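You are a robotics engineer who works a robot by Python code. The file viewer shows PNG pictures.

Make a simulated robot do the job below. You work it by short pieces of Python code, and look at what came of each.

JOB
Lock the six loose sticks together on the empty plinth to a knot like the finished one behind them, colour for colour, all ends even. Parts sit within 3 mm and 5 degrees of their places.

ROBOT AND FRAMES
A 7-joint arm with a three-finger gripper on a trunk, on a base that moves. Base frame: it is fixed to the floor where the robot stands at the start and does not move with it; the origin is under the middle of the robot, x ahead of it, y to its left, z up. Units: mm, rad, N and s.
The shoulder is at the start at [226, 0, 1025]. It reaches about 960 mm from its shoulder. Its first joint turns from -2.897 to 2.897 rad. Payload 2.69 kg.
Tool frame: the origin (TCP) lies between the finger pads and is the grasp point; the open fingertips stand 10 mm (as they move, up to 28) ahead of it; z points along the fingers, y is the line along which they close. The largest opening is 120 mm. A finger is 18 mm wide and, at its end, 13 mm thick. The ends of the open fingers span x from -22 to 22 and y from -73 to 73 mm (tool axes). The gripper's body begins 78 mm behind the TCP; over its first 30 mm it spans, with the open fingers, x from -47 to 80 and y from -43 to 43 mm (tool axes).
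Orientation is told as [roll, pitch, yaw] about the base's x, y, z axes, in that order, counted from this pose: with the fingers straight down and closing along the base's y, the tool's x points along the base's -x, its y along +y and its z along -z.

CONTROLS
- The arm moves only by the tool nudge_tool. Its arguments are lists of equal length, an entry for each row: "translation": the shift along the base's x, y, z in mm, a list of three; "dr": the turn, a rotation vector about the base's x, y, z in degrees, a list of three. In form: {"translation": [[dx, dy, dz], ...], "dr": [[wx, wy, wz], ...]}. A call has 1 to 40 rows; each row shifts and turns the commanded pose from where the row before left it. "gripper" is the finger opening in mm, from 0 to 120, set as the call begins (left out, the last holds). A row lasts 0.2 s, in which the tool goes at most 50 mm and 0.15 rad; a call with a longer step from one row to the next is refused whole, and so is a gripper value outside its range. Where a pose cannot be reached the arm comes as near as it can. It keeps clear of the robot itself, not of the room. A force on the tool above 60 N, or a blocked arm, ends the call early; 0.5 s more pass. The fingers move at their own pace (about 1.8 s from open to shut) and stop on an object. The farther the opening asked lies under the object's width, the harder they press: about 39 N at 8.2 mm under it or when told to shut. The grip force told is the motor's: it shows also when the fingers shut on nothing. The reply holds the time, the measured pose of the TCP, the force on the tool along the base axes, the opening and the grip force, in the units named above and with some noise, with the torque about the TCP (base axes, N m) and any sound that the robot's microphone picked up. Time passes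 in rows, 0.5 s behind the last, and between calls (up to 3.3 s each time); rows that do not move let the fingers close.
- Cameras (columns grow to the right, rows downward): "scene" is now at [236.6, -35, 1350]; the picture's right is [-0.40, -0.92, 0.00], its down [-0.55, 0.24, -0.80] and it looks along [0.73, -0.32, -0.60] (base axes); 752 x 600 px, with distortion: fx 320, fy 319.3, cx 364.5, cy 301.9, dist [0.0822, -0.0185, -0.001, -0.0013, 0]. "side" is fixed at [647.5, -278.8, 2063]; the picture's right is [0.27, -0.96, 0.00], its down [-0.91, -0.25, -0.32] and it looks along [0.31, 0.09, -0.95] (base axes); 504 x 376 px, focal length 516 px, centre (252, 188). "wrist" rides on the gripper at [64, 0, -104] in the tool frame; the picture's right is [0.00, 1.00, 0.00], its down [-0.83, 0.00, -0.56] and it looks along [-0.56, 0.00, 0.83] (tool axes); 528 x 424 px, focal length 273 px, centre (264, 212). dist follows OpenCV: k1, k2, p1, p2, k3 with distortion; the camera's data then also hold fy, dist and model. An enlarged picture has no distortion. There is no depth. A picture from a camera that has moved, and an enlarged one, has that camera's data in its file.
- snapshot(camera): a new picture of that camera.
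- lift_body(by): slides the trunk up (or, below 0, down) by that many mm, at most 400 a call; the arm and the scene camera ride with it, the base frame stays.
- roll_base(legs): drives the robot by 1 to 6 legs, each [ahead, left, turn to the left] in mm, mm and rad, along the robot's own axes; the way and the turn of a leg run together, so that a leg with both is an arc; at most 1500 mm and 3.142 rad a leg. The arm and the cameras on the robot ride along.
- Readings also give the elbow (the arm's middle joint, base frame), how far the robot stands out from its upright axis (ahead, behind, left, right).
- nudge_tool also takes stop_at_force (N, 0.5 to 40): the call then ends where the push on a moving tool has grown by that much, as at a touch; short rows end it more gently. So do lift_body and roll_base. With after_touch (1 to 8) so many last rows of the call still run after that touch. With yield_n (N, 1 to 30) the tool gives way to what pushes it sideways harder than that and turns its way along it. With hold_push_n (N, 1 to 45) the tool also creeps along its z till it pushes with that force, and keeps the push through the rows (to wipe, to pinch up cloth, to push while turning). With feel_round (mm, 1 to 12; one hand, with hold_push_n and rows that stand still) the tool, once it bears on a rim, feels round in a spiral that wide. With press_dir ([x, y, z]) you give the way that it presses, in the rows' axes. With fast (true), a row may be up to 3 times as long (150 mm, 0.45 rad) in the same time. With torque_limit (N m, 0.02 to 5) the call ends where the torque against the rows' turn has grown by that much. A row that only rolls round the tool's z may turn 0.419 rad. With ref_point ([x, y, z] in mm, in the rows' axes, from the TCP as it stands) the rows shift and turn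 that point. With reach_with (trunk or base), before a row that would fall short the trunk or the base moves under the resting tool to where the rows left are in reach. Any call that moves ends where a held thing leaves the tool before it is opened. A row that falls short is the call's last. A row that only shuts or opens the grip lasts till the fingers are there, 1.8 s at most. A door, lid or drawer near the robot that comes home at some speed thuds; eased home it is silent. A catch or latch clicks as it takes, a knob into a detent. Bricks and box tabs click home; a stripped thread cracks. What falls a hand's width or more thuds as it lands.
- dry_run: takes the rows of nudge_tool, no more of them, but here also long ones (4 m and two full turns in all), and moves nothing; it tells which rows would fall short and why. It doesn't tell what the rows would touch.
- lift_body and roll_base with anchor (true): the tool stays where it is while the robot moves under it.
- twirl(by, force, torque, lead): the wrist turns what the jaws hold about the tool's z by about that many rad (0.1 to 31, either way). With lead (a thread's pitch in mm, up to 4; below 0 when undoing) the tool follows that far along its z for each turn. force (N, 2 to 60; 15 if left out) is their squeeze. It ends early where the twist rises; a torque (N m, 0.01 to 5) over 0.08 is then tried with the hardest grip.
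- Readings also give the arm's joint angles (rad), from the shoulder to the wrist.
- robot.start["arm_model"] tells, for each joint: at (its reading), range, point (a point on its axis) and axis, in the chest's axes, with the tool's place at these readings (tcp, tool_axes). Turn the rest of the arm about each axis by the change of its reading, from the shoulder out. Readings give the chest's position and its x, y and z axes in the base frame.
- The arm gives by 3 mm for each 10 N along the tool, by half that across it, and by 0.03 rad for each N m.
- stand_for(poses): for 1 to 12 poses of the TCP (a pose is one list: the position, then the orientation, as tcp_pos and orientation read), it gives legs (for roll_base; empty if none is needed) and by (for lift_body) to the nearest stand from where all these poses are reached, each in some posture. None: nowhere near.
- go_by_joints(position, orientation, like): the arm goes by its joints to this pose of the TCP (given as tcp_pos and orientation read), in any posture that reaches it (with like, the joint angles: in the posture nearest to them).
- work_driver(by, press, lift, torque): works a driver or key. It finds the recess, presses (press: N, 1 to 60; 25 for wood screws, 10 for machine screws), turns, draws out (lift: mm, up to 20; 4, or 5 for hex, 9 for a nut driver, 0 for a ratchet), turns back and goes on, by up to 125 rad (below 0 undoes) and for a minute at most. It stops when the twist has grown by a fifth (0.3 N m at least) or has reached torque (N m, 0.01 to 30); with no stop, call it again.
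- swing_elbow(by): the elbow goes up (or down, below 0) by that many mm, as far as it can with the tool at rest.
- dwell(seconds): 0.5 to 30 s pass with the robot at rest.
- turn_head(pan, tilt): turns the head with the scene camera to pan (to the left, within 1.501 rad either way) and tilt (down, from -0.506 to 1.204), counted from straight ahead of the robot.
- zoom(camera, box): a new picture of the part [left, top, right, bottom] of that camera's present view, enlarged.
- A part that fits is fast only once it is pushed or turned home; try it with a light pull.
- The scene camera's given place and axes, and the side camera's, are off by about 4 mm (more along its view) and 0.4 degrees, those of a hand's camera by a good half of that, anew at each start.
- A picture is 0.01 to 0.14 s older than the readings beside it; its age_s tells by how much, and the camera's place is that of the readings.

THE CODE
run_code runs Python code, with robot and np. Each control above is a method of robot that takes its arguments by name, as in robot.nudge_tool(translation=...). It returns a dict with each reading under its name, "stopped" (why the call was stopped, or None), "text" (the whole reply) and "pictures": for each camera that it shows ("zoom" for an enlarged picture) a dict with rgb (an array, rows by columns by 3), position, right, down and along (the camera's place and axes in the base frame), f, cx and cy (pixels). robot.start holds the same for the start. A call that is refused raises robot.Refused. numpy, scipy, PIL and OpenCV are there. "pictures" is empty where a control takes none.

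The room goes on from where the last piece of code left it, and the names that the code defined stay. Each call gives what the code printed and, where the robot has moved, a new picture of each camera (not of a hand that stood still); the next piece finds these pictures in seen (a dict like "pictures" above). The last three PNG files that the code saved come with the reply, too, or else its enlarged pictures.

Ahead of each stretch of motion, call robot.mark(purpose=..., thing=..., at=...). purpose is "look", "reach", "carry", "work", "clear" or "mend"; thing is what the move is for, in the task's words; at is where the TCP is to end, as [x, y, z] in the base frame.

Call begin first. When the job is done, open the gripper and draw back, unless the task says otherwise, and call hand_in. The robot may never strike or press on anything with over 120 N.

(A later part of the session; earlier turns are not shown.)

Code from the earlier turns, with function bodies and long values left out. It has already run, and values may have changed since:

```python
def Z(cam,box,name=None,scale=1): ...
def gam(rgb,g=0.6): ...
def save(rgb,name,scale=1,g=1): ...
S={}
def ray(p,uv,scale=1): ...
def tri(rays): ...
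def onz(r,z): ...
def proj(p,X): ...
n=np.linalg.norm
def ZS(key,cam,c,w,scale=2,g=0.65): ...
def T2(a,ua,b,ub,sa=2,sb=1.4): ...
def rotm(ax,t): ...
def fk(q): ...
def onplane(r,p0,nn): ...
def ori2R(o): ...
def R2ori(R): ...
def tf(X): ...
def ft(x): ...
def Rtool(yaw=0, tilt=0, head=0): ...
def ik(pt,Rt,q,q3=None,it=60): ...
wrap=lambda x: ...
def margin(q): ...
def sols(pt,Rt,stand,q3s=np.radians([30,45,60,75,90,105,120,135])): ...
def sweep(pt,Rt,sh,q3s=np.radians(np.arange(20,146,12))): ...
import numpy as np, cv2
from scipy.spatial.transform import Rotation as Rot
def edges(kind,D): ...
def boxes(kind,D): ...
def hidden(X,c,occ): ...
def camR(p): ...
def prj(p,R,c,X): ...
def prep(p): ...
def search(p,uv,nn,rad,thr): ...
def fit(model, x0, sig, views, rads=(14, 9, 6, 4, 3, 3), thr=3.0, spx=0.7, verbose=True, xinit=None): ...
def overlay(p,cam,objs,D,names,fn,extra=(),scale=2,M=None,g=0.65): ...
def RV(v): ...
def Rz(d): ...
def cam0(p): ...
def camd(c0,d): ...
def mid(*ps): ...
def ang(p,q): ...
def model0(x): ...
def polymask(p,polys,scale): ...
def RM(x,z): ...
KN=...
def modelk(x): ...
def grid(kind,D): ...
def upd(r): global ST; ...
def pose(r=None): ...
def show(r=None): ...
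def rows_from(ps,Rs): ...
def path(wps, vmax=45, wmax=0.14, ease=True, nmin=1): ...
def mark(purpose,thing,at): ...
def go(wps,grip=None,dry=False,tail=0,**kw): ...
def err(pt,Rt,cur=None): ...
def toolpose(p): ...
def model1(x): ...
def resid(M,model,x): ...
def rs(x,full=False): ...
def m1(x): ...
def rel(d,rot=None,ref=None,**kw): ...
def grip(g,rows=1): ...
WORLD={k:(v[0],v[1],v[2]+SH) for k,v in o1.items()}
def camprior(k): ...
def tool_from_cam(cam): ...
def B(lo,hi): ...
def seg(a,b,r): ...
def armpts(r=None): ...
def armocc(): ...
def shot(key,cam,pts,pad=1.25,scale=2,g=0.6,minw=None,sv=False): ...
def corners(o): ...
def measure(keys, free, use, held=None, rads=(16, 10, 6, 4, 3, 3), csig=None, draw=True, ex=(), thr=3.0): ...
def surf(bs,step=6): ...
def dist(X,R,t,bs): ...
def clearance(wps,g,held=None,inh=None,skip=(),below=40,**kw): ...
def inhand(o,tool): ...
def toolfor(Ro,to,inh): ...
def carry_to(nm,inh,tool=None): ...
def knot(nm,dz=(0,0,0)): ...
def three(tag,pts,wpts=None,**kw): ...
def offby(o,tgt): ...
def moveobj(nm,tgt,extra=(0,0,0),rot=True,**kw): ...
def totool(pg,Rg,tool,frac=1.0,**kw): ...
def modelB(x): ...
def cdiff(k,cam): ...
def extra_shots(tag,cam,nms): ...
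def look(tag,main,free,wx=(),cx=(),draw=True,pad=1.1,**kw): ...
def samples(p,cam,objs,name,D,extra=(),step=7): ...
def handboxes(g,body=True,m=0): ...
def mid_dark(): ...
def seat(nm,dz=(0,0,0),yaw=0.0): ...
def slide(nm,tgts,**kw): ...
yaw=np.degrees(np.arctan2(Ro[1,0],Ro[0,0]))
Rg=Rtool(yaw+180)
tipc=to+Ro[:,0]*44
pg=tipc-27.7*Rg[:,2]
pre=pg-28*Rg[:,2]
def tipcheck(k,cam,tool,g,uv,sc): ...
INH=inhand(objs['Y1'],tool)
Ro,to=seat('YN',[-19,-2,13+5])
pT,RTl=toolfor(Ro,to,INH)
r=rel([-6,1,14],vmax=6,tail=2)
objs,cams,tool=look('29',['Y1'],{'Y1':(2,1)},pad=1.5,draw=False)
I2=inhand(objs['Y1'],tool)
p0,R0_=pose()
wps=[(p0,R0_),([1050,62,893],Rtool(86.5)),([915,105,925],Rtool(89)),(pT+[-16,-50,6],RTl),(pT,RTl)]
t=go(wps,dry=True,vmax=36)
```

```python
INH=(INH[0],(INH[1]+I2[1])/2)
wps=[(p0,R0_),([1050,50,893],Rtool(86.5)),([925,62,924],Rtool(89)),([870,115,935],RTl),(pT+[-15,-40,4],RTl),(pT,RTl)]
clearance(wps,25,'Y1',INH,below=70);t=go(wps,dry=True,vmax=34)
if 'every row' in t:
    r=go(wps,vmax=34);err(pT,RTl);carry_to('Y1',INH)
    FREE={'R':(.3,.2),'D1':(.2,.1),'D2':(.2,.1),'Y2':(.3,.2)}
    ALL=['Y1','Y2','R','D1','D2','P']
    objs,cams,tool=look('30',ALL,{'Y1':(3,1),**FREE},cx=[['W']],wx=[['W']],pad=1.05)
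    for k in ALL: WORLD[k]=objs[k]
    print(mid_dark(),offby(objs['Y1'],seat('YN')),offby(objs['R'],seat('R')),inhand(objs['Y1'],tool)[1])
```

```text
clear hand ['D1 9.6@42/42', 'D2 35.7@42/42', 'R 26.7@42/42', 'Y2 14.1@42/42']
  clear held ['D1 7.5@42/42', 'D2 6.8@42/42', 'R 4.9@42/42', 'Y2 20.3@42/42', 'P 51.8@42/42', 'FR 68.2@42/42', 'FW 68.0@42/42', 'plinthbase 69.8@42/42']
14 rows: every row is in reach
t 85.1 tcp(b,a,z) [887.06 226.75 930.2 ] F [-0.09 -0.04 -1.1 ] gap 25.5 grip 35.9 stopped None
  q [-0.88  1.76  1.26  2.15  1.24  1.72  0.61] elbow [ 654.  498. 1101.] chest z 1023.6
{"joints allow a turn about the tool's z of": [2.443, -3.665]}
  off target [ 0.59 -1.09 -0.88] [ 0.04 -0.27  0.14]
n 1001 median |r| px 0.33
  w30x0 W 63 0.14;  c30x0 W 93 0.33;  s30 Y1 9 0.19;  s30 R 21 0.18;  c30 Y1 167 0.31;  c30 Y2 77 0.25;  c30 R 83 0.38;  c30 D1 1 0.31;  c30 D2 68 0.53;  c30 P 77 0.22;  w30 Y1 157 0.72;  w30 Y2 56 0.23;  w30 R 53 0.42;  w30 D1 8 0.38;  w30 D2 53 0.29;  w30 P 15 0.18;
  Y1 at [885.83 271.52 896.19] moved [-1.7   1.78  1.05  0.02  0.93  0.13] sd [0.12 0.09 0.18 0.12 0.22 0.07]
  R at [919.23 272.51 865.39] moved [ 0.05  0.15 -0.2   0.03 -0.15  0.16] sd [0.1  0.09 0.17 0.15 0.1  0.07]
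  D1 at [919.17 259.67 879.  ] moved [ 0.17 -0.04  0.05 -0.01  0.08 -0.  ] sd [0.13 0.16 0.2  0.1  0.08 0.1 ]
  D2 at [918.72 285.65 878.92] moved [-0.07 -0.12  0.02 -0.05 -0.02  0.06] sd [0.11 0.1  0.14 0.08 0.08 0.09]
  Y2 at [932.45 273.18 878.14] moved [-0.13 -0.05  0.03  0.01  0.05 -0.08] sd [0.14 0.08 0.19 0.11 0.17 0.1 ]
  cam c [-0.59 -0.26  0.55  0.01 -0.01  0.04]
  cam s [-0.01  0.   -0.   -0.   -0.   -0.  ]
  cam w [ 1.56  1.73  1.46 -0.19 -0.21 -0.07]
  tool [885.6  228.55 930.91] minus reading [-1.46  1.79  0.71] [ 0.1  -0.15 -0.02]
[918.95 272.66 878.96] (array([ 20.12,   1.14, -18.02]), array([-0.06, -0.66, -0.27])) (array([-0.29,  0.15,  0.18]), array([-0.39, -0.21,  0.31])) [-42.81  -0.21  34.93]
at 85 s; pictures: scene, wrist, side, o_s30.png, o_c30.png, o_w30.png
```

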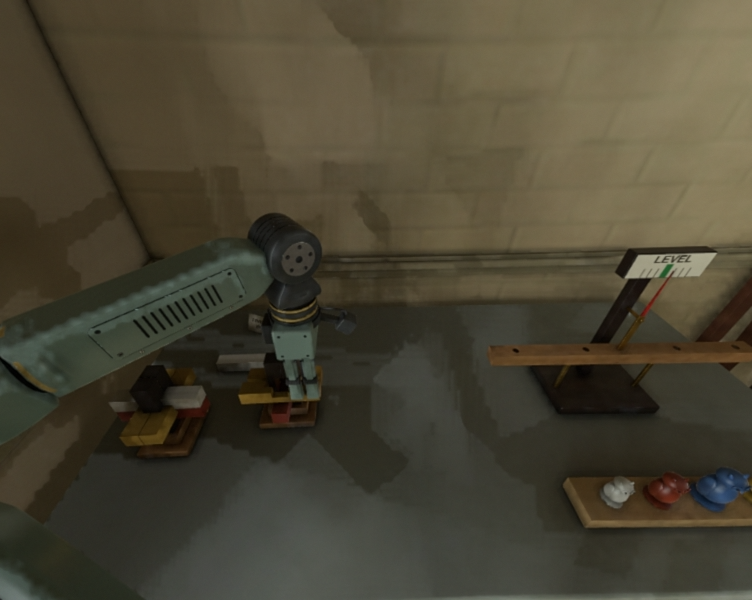

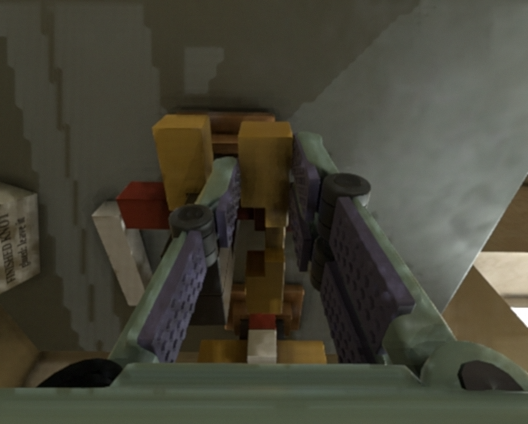

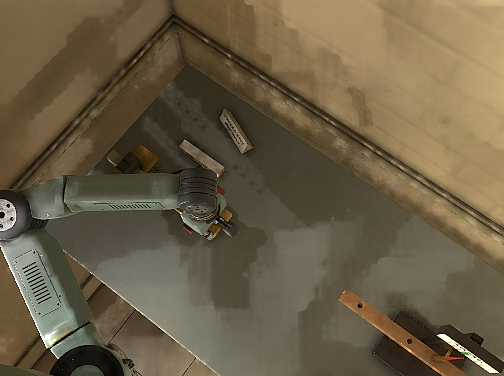

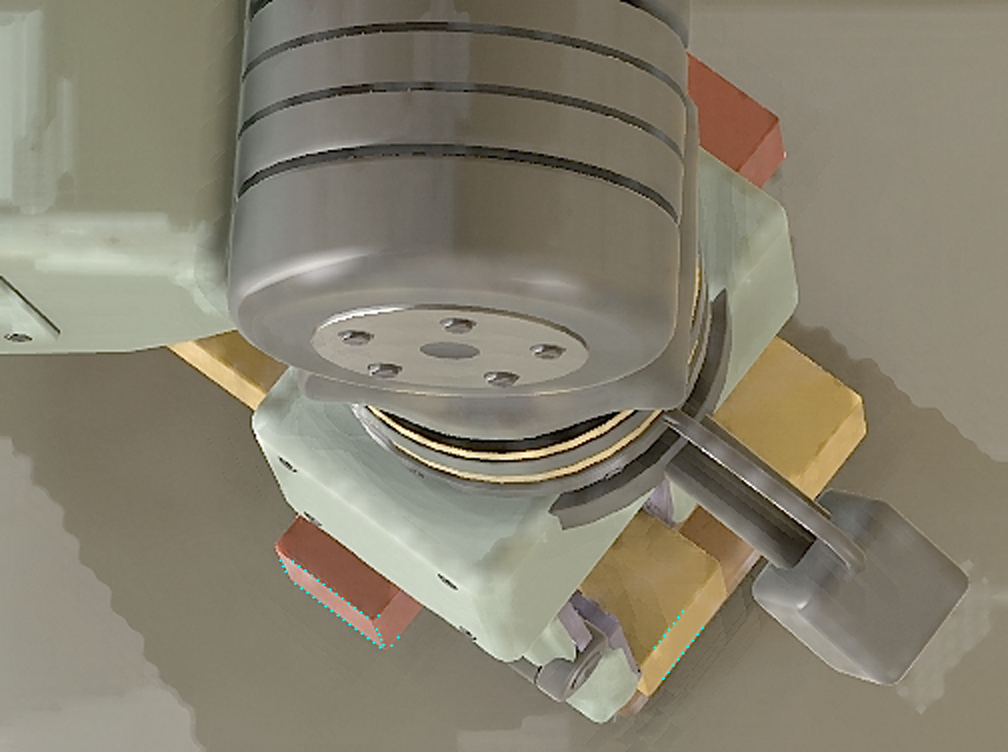

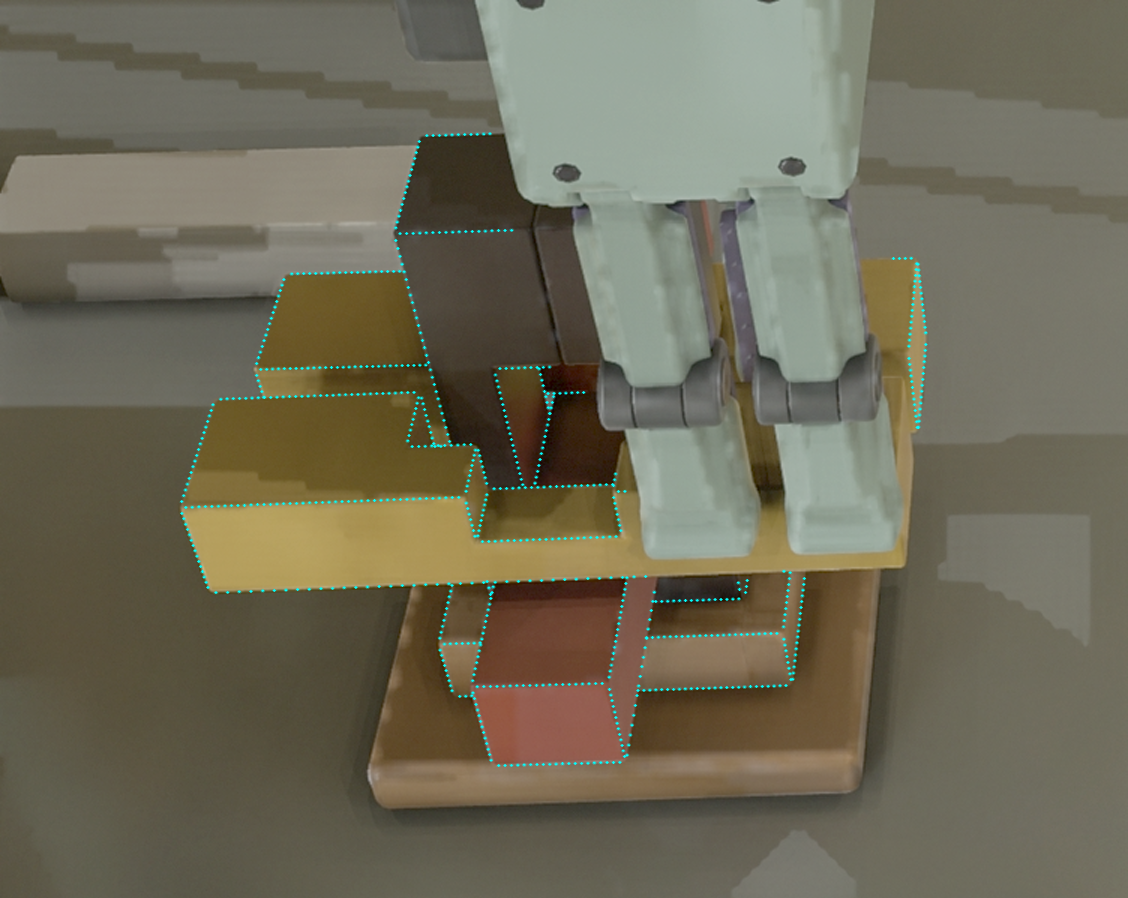

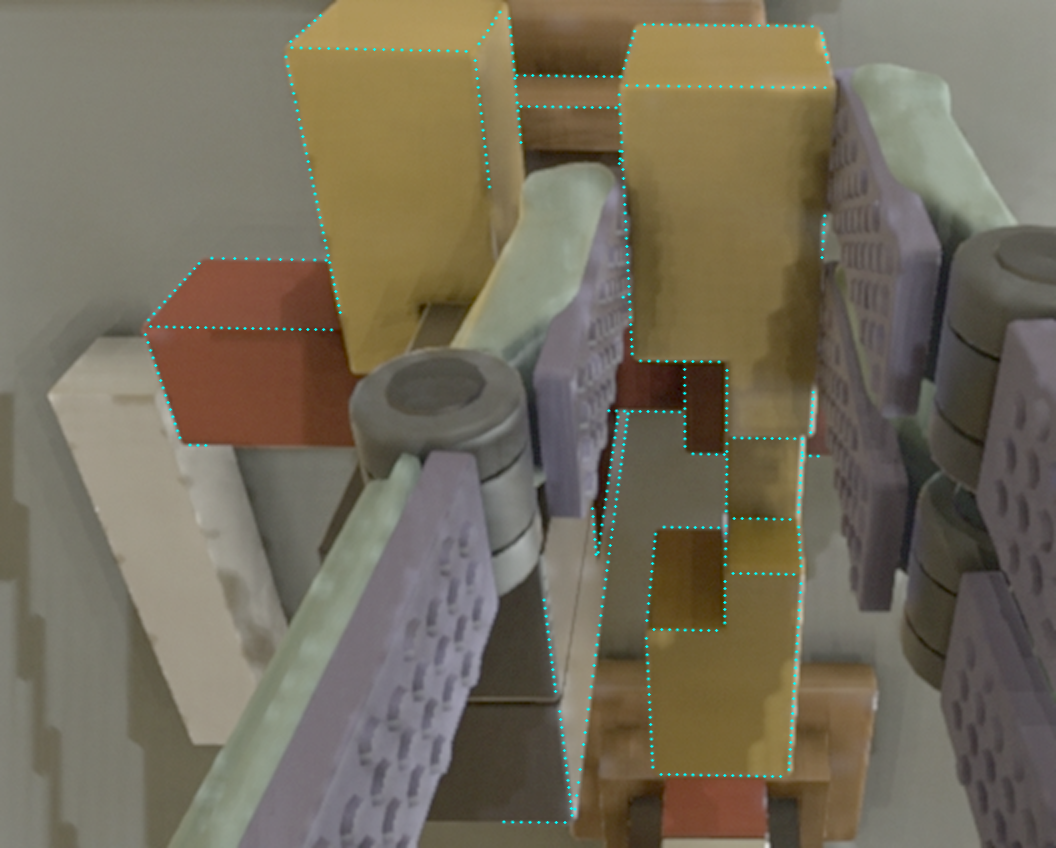

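```python
mark('carry','far yellow stick',pose()[0]+[6,1.2,-1.5])
r=moveobj('Y1',(RV([0,0.15,0])@seat('YN')[0],seat('YN',[-14.2,0.1,13+3.5])[1]),vmax=2,nmin=3,tail=1)
objs,cams,tool=look('31',ALL,{'Y1':(1.5,.5),**FREE},cx=[['W']],wx=[['W']],pad=1.05,draw=False)
for k in ALL: WORLD[k]=objs[k]
print(mid_dark(),offby(objs['Y1'],seat('YN')),offby(objs['R'],seat('R')),inhand(objs['Y1'],tool)[1])
save(S['w31']['rgb'],'w31',1.5,0.6)
```

```text
correct [ 5.92  1.24 -1.52] [-0.06 -0.51 -0.27]
t 86.3 tcp(b,a,z) [890.88 228.22 928.2 ] F [ 0.46 -0.36 -1.5 ] gap 25.5 grip 36.1 stopped None
  q [-0.87  1.76  1.27  2.14  1.26  1.72  0.63] elbow [ 654.  498. 1101.] chest z 1023.6
{"joints allow a turn about the tool's z of": [2.443, -3.665]}
n 1057 median |r| px 0.35
  w31x0 W 67 0.29;  c31x0 W 97 0.25;  s31 Y1 12 0.19;  s31 R 26 0.24;  c31 Y1 183 0.29;  c31 Y2 75 0.36;  c31 R 87 0.40;  c31 D1 3 0.28;  c31 D2 57 0.51;  c31 P 85 0.20;  w31 Y1 167 0.64;  w31 Y2 72 0.31;  w31 R 54 0.53;  w31 D1 18 0.98;  w31 D2 39 0.45;  w31 P 15 0.15;
  Y1 at [892.02 272.26 894.28] moved [ 0.28 -0.5  -0.39 -0.12  0.11 -0.26] sd [0.11 0.08 0.17 0.1  0.21 0.06]
  R at [919.25 272.49 865.33] moved [ 0.02 -0.02 -0.06  0.    0.03  0.04] sd [0.1  0.09 0.18 0.15 0.11 0.07]
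  D1 at [919.03 259.71 879.15] moved [-0.14  0.04  0.15 -0.06  0.07  0.01] sd [0.13 0.13 0.18 0.09 0.09 0.1 ]
  D2 at [918.81 285.64 878.9 ] moved [ 0.09 -0.01 -0.02 -0.01 -0.03  0.04] sd [0.11 0.09 0.15 0.08 0.08 0.09]
  Y2 at [932.55 273.15 878.07] moved [ 0.09 -0.02 -0.07 -0.04 -0.05 -0.04] sd [0.14 0.08 0.18 0.11 0.17 0.1 ]
  cam c [-0.37 -0.05  0.84  0.03 -0.03  0.03]
  cam s [-0.  0.  0. -0. -0. -0.]
  cam w [ 0.7  -0.79  1.64 -0.13 -0.25 -0.09]
  tool [891.19 229.41 928.75] minus reading [0.31 1.19 0.55] [ 0.31 -0.29  0.02]
[918.92 272.68 879.03] (array([ 13.9 ,   0.42, -16.05]), array([ 0.12, -0.26,  0.26])) (array([-0.33,  0.18,  0.3 ]), array([-0.39, -0.24,  0.27])) [-42.69  -0.17  34.68]
at 86 s; pictures: scene, wrist, side, w31.png
```

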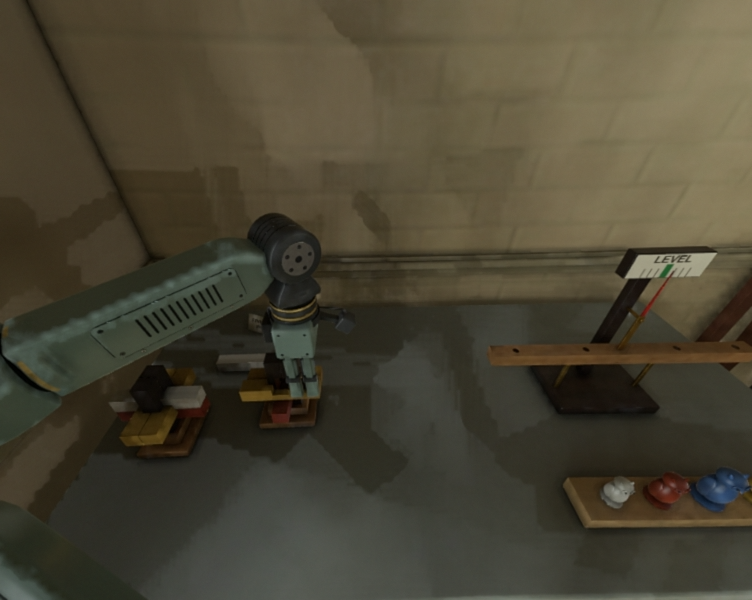

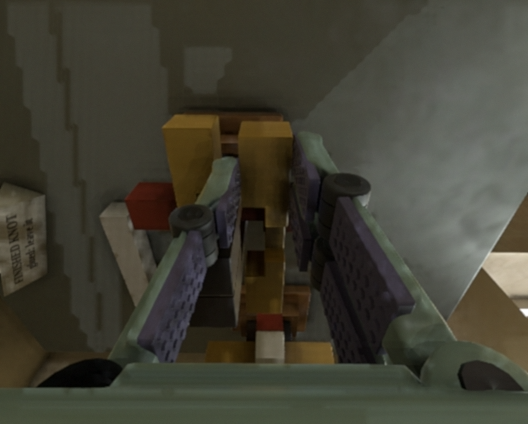

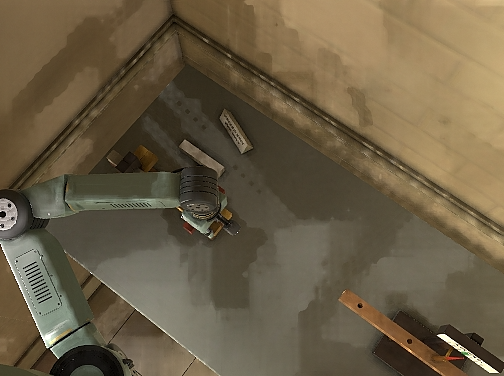

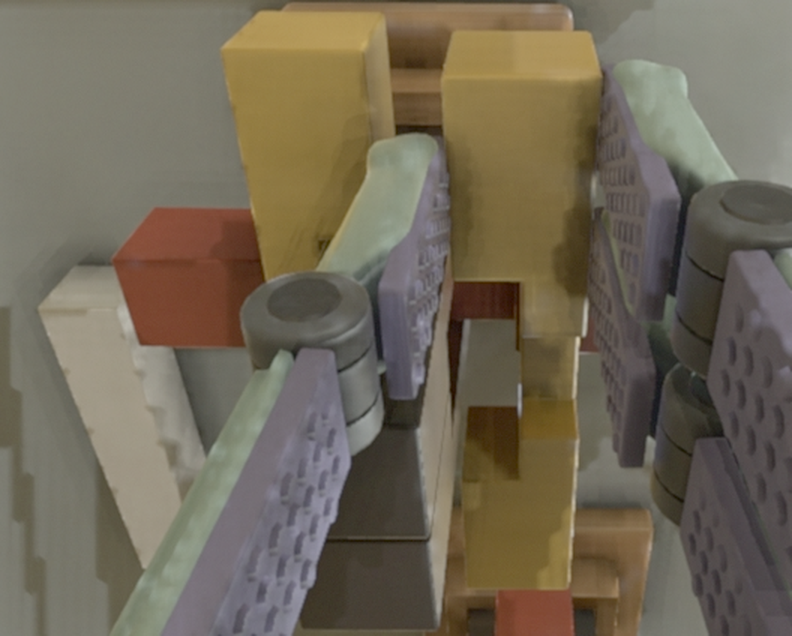

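```python
mark('work','far yellow stick',pose()[0]+[14,0.3,-1.3])
r=slide('Y1',[seat('YN',[-13.2,-0.15,16.0]),seat('YN',[0.0,-0.15,14.8])],vmax=1.5,stop_at_force=2.5,tail=2)
objs,cams,tool=look('32',ALL,{'Y1':(1.5,.5),**FREE},cx=[['W']],wx=[['W']],pad=1.05,draw=True)
for k in ALL: WORLD[k]=objs[k]
print(mid_dark(),offby(objs['Y1'],seat('YN')),offby(objs['R'],seat('R')),inhand(objs['Y1'],tool)[1])
```

```text
t 89.1 tcp(b,a,z) [906.57 230.06 927.4 ] F [ 0.24 -1.19 -1.  ] gap 25.5 grip 35.2 stopped None
  q [-0.85  1.76  1.28  2.1   1.28  1.71  0.64] elbow [ 660.  495. 1098.] chest z 1023.6
{'mean force': [0.23, 0.02, -0.39], "joints allow a turn about the tool's z of": [2.443, -3.665]}
n 952 median |r| px 0.29
  w32x0 W 62 0.16;  c32x0 W 106 0.24;  s32 Y1 10 0.31;  s32 R 40 0.19;  c32 Y1 143 0.33;  c32 Y2 53 0.14;  c32 R 101 0.36;  c32 D1 14 0.09;  c32 D2 58 0.37;  c32 P 103 0.21;  w32 Y1 122 0.43;  w32 Y2 47 0.32;  w32 R 38 0.39;  w32 D1 32 0.40;  w32 D2 23 0.36;
  Y1 at [906.55 273.29 891.96] moved [ 0.63  0.77 -1.06 -0.1  -0.2   0.12] sd [0.12 0.08 0.17 0.11 0.23 0.07]
  R at [919.31 272.46 865.41] moved [ 0.06 -0.03  0.08 -0.   -0.04 -0.09] sd [0.11 0.09 0.2  0.15 0.11 0.08]
  D1 at [918.7  259.57 879.21] moved [-0.33 -0.15  0.06 -0.02 -0.09 -0.03] sd [0.12 0.1  0.15 0.08 0.09 0.1 ]
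  D2 at [918.78 285.71 878.93] moved [-0.03  0.07  0.02  0.03 -0.01 -0.03] sd [0.12 0.1  0.14 0.08 0.08 0.1 ]
  Y2 at [932.83 273.21 877.83] moved [ 0.28  0.05 -0.24  0.01 -0.01  0.19] sd [0.15 0.08 0.19 0.11 0.18 0.11]
  cam c [-0.54 -0.29  1.12  0.   -0.03  0.03]
  cam s [-0.   -0.01  0.    0.   -0.    0.  ]
  cam w [-0.64 -0.89  2.24 -0.22 -0.19 -0.13]
  tool [905.61 230.35 926.96] minus reading [-0.96  0.28 -0.44] [ 0.2  -0.27  0.  ]
[918.74 272.64 879.07] (array([ -0.81,  -0.65, -13.69]), array([ 0.1 ,  0.2 , -0.12])) (array([-0.57,  0.18,  0.25]), array([-0.39, -0.21,  0.36])) [-42.82  -0.41  35.16]
at 89 s; pictures: scene, wrist, side, o_s32.png, o_c32.png, o_w32.png
```

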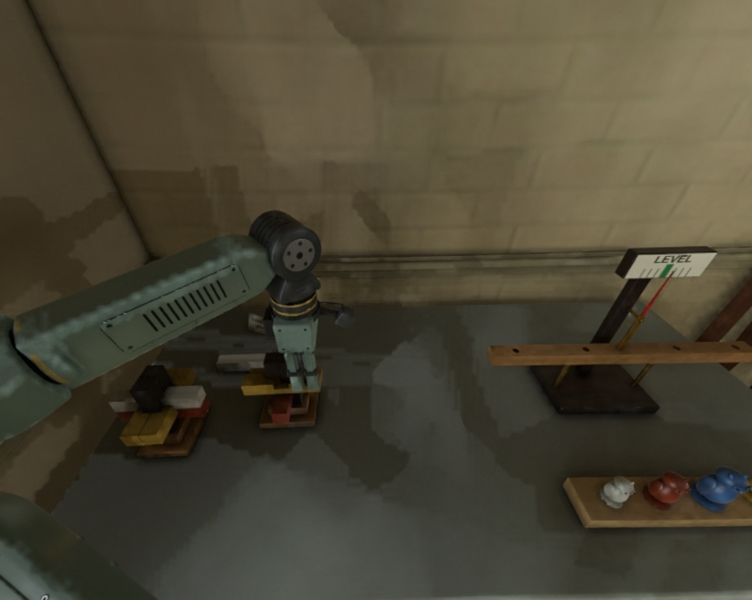

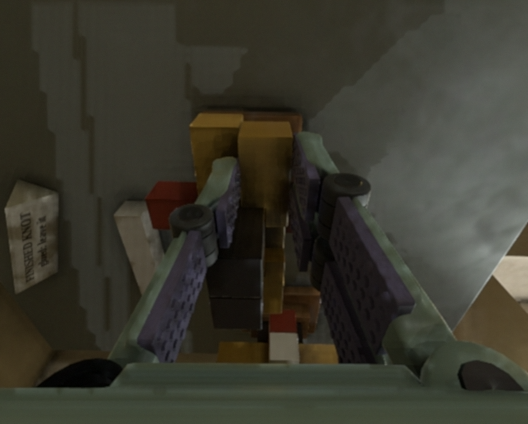

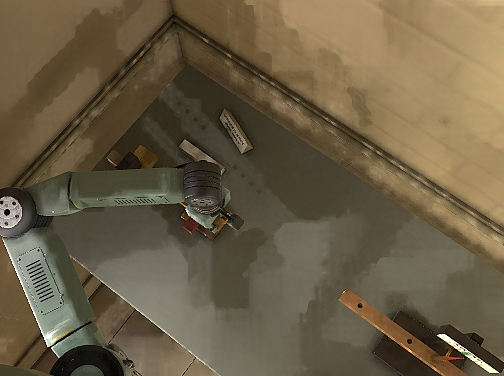

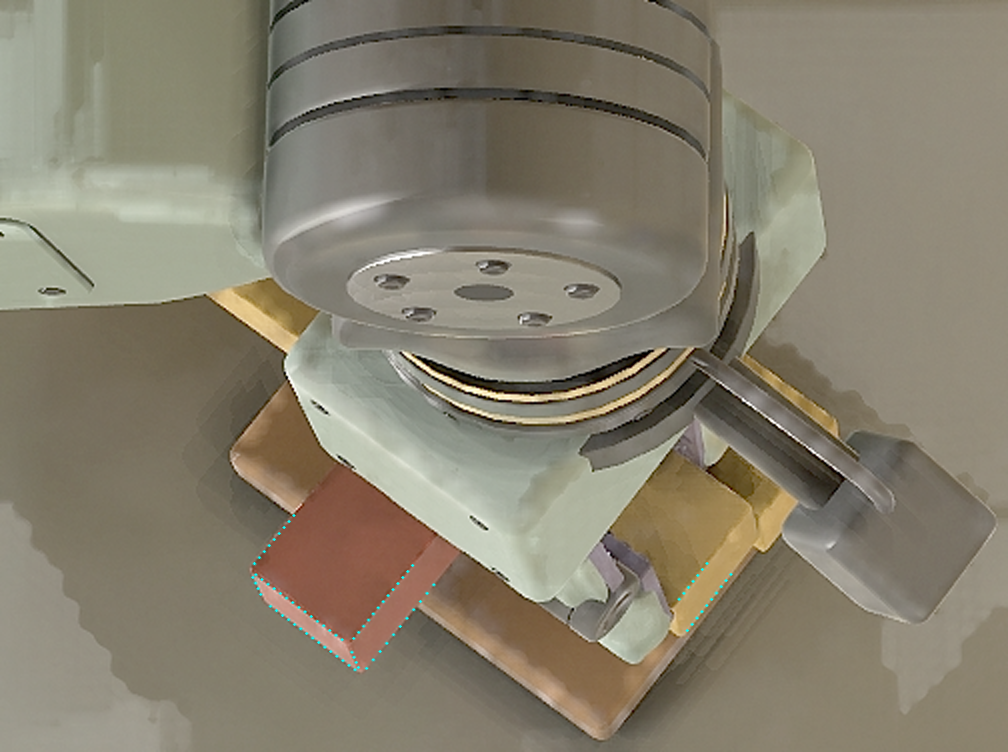

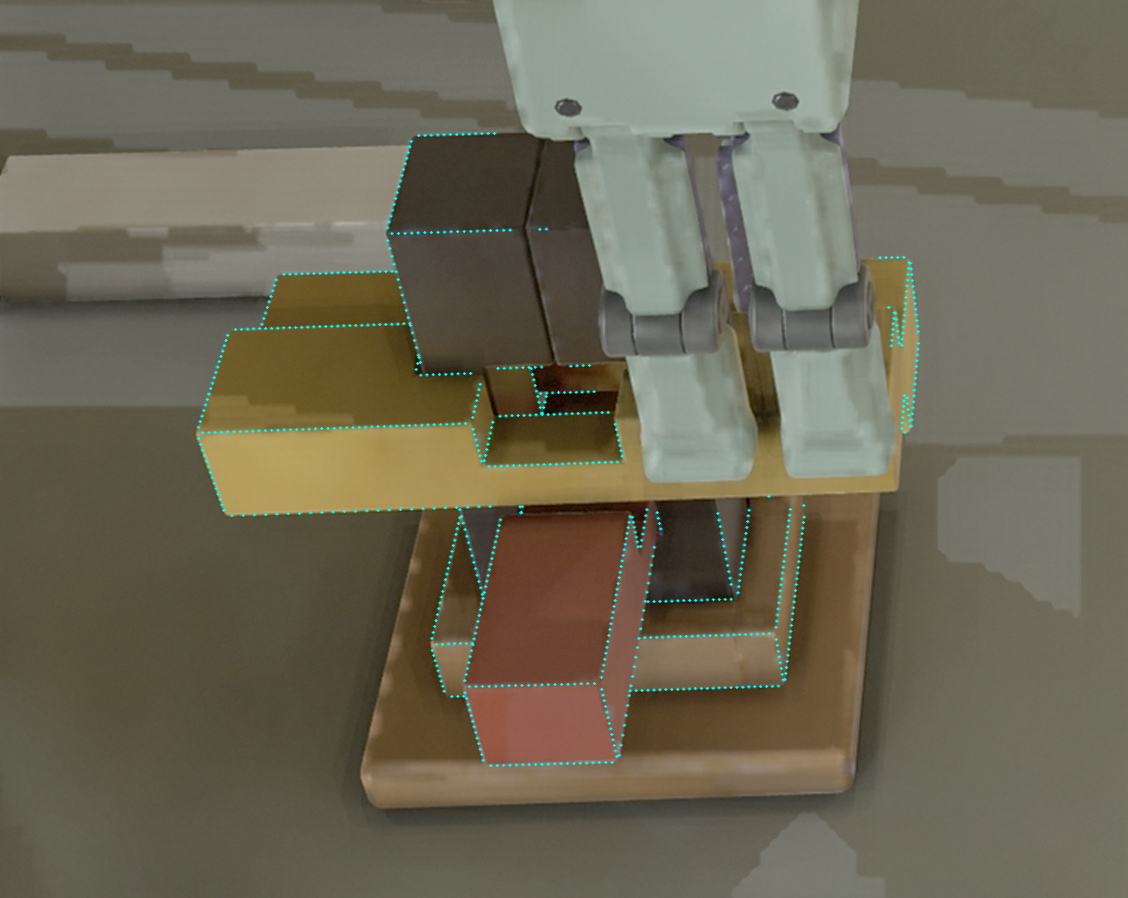

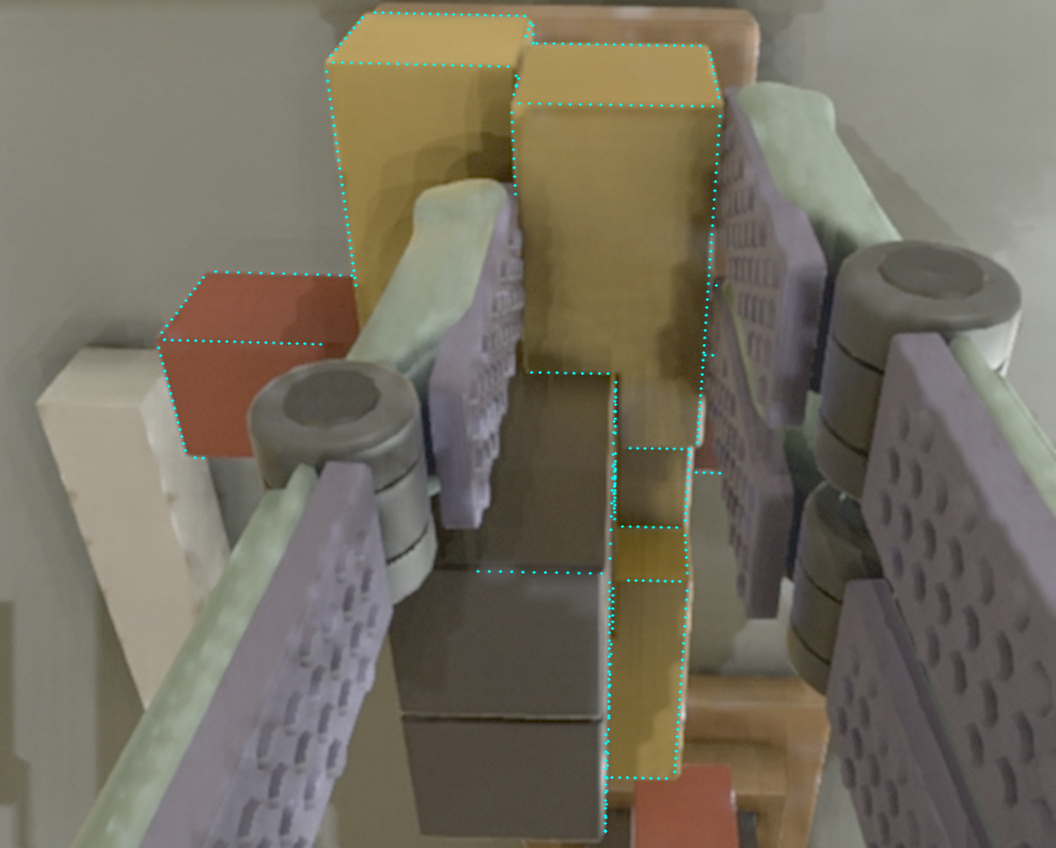

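```python
mark('carry','far yellow stick',pose()[0]+[-0.45,-0.45,-7.6])
d=np.array([-0.45,-0.45,-7.6]);r=rel(d,vmax=1.5,stop_at_force=2.5,tail=2)
WORLD['Y1']=(WORLD['Y1'][0],WORLD['Y1'][1],WORLD['Y1'][2]+d)
objs,cams,tool=look('33',ALL,{'Y1':(1.5,.5),'R':(.5,.4),'D1':(.2,.1),'D2':(.2,.1),'Y2':(.5,.4)},cx=[['W']],wx=[['W']],pad=1.05,draw=False)
for k in ALL: WORLD[k]=objs[k]
print(mid_dark(),offby(objs['Y1'],seat('YN')),offby(objs['R'],seat('R')),inhand(objs['Y1'],tool)[1],'tip over Y2',tool[0][2]-27.7-WORLD['Y2'][2][2]-12.55)
save(S['w33']['rgb'],'w33',1.7,0.6);save(S['c33']['rgb'],'c33',1.3,0.6)
```

```text
t 91.1 tcp(b,a,z) [905.39 229.51 921.7 ] F [0.41 0.05 0.  ] gap 25.5 grip 35.8 stopped None
  q [-0.85  1.75  1.3   2.11  1.29  1.7   0.63] elbow [ 666.  498. 1095.] chest z 1023.6
{'mean force': [0.04, 0.05, -0.73], "joints allow a turn about the tool's z of": [2.443, -3.665]}
n 967 median |r| px 0.33
  w33x0 W 58 0.23;  c33x0 W 95 0.27;  s33 Y1 9 0.16;  s33 R 39 0.14;  c33 Y1 145 0.31;  c33 Y2 54 0.28;  c33 R 112 0.43;  c33 D1 8 0.18;  c33 D2 62 0.36;  c33 P 95 0.24;  w33 Y1 120 0.65;  w33 Y2 49 0.23;  w33 R 37 0.27;  w33 D1 36 0.64;  w33 D2 48 0.34;
  Y1 at [906.21 273.09 886.  ] moved [ 0.11  0.25  1.64 -0.04  0.    0.1 ] sd [0.11 0.08 0.17 0.12 0.24 0.08]
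  R at [919.17 272.44 865.59] moved [-0.14 -0.02  0.17 -0.01 -0.16 -0.01] sd [0.11 0.1  0.2  0.19 0.13 0.08]
  D1 at [918.73 259.62 879.29] moved [ 0.03  0.05  0.08 -0.02 -0.01  0.01] sd [0.12 0.11 0.16 0.09 0.09 0.1 ]
  D2 at [918.81 285.73 878.81] moved [ 0.03  0.02 -0.11  0.02  0.01 -0.02] sd [0.11 0.1  0.13 0.08 0.08 0.09]
  Y2 at [932.84 273.28 877.7 ] moved [ 0.02  0.08 -0.14  0.    0.12 -0.09] sd [0.19 0.09 0.25 0.14 0.29 0.14]
  cam c [-0.3  -0.07  0.96  0.02 -0.04  0.02]
  cam s [-0.02  0.01 -0.   -0.   -0.   -0.  ]
  cam w [-0.54 -0.12  1.06 -0.19 -0.11  0.  ]
  tool [905.55 230.19 920.93] minus reading [ 0.17  0.68 -0.77] [ 0.26 -0.13 -0.1 ]
[918.77 272.68 879.05] (array([-0.44, -0.42, -7.75]), array([ 0.14,  0.2 , -0.22])) (array([-0.4 ,  0.23,  0.06]), array([-0.38, -0.04,  0.36])) [-42.75  -0.14  35.13] tip over Y2 2.9891494915710375
at 91 s; pictures: scene, wrist, side, w33.png, c33.png
```

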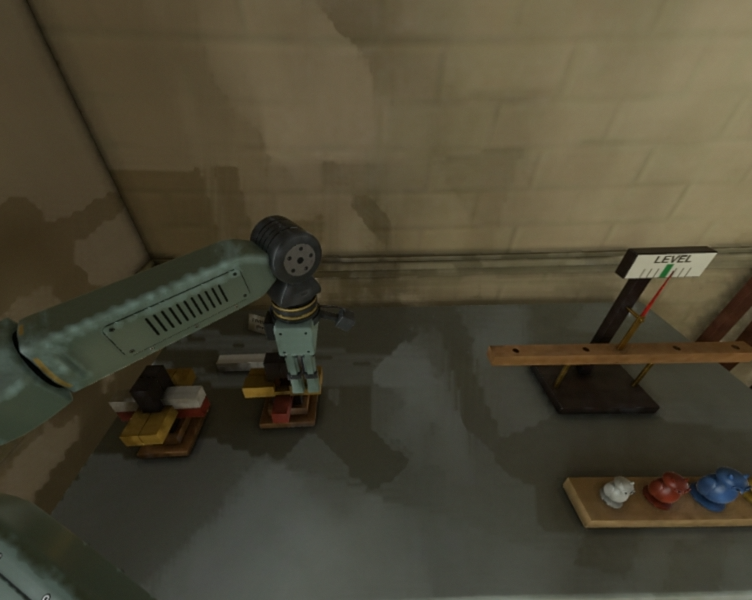

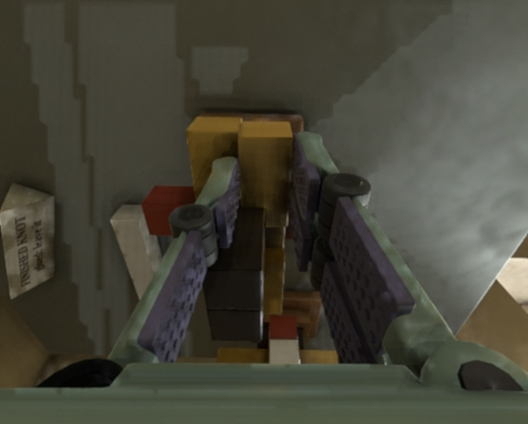

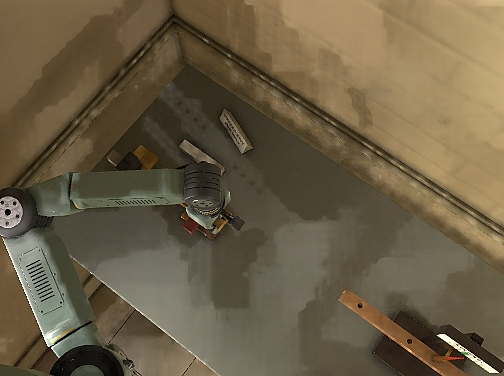

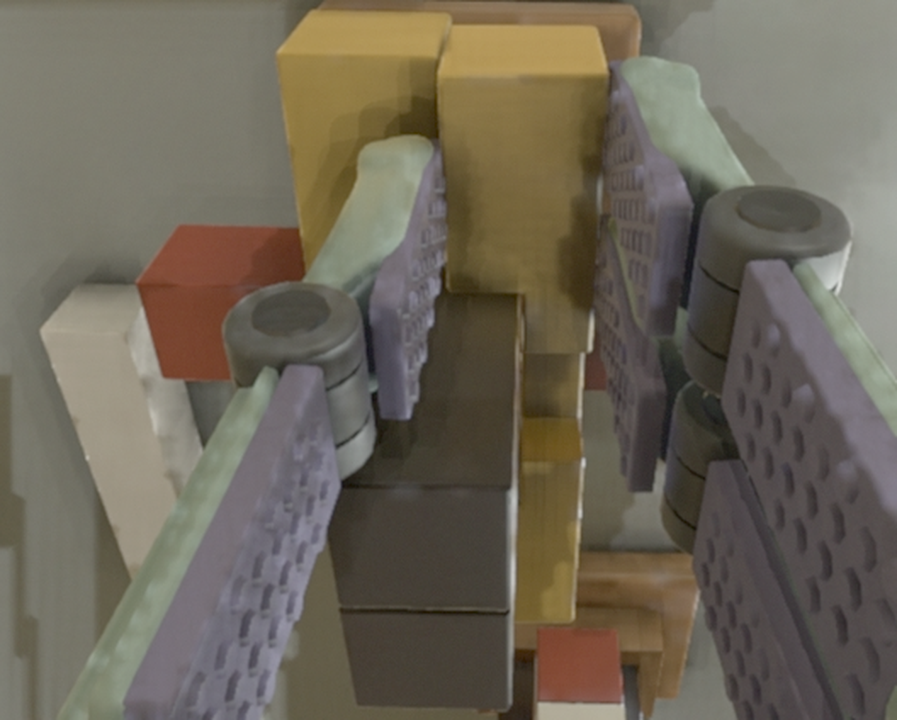

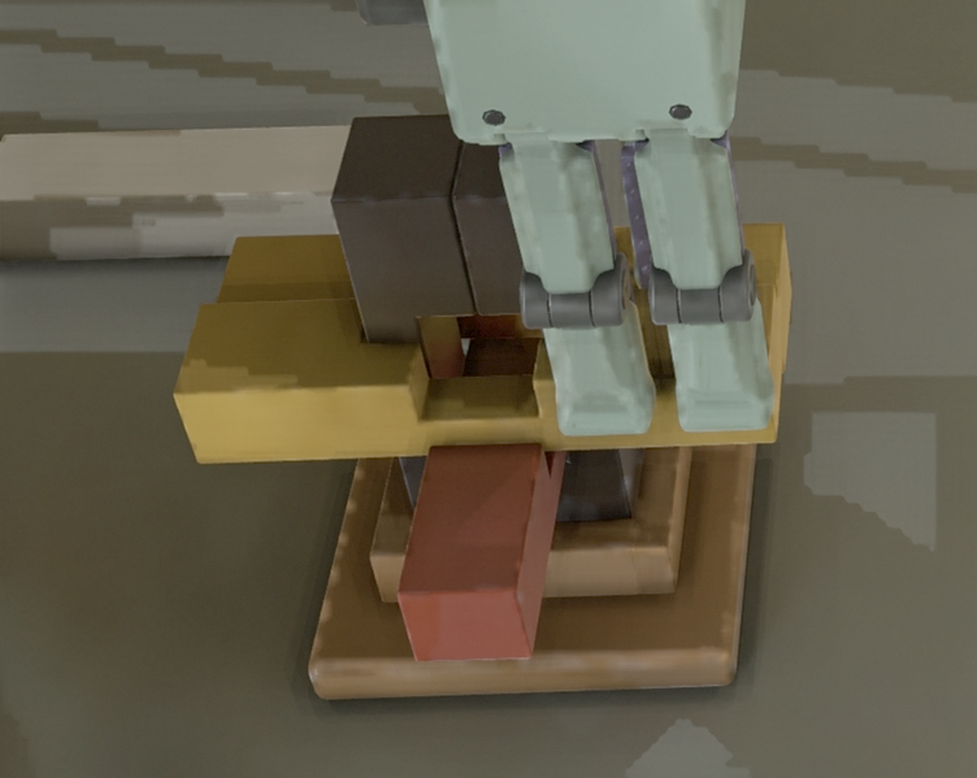

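```python
r=rel([-0.1,-0.2,-1.7],vmax=0.9,nmin=2,stop_at_force=2.5)
mark('clear','far yellow stick',pose()[0])
r=grip(42)
if 'sound' in r['text'].lower() or 'heard' in r['text'].lower(): print(r['text'])
WORLD['Y1']=('yel',WORLD['Y1'][1],np.r_[WORLD['Y1'][2][:2],878.1])
objs,cams,tool=look('34',ALL,{'Y1':(1.5,1),'R':(1,.7),'D1':(.5,.3),'D2':(.5,.3),'Y2':(1,.7)},cx=[['W']],wx=[['W']],pad=1.05,draw=True)
for k in ALL: WORLD[k]=objs[k]
print(mid_dark());[print(a,offby(objs[a],seat(b))) for a,b in [('Y1','YN'),('Y2','YF'),('R','R')]];print(r['text'])
```

```text
t 91.8 tcp(b,a,z) [905.38 228.97 917.7 ] F [ 0.21  0.29 -0.3 ] gap 25.5 grip 35.8 stopped None
  q [-0.85  1.75  1.3   2.11  1.29  1.7   0.63] elbow [ 665.  493. 1095.] chest z 1023.6
{"joints allow a turn about the tool's z of": [2.269, -3.665]}
t 92.6 tcp(b,a,z) [905.32 228.84 917.7 ] F [-1.02  0.14  0.3 ] gap 41.5 grip 0.0 stopped None
  q [-0.85  1.75  1.3   2.11  1.3   1.7   0.63] elbow [ 665.  494. 1097.] chest z 1023.6
n 848 median |r| px 0.32
  w34x0 W 38 0.14;  c34x0 W 89 0.28;  s34 Y1 20 0.20;  s34 R 34 0.18;  c34 Y1 117 0.31;  c34 Y2 49 0.12;  c34 R 97 0.40;  c34 D1 8 0.49;  c34 D2 66 0.41;  c34 P 82 0.21;  w34 Y1 89 0.57;  w34 Y2 36 0.34;  w34 R 25 0.36;  w34 D1 57 0.62;  w34 D2 41 0.48;
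  Y1 at [906.34 272.1  877.64] moved [ 0.12 -0.99 -0.46 -0.18  0.54  0.01] sd [0.13 0.09 0.21 0.13 0.26 0.08]
  R at [919.24 272.43 865.6 ] moved [ 0.07 -0.01  0.01 -0.06 -0.03  0.15] sd [0.13 0.13 0.3  0.22 0.19 0.1 ]
  D1 at [918.38 259.09 879.64] moved [-0.35 -0.52  0.35  0.44  0.04 -0.15] sd [0.17 0.16 0.25 0.15 0.15 0.23]
  D2 at [918.56 285.54 878.81] moved [-0.25 -0.19 -0.    0.04  0.03  0.08] sd [0.17 0.12 0.21 0.12 0.14 0.21]
  Y2 at [932.77 273.25 877.43] moved [-0.08 -0.03 -0.27 -0.22 -0.27  1.44] sd [0.2  0.1  0.28 0.15 0.36 0.14]
  cam c [-0.53  0.34  1.27  0.05 -0.03  0.02]
  cam s [-0. -0. -0.  0. -0. -0.]
  cam w [ 1.27  0.51  0.98 -0.2  -0.19 -0.15]
  tool [905.52 230.13 918.47] minus reading [0.19 1.29 0.77] [ 0.19 -0.31  0.02]
[918.47 272.32 879.22]
Y1 (array([-0.87,  0.22,  0.79]), array([ 0.32, -0.35, -0.23]))
Y2 (array([-1.3 , -0.93,  0.7 ]), array([ 0.26, -0.07, -1.1 ]))
R (array([-0.77, -0.11,  0.23]), array([-0.32, -0.01,  0.21]))
clock: 92.6
tcp_pos: [927.2, -110.8, 917.7]
orientation: [-0.016, -0.008, 1.208]
ft_force: [-0.9, 0.5, 0.3]
mean force: [0.26, -0.13, -0.55]
moment: [0.0, 0.02, -0.02]
finger_gap: 41.5
finger_force: 0.0
joint angles: [-0.85, 1.749, 1.304, 2.112, 1.297, 1.7, 0.63]
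elbow: [798.1, 222.7, 1096.8]
joints allow a turn about the tool's z of: [2.269, -3.665]
trunk travel left (down, up): [-602.0, 11.0]
robot x, y, heading: [314.3, -18.0, -0.003]
stands out: [662.0, 306.0, 306.0, 306.0]
chest position: [438.8, -19.0, 1023.6]
chest axes: [[1.0, -0.0014, 0.0], [0.0014, 1.0, 0.0], [0.0, 0.0, 1.0]]
head pan, tilt: [-0.41, 0.646]
at 93 s; pictures: scene, wrist, side, o_s34.png, o_c34.png, o_w34.png
```

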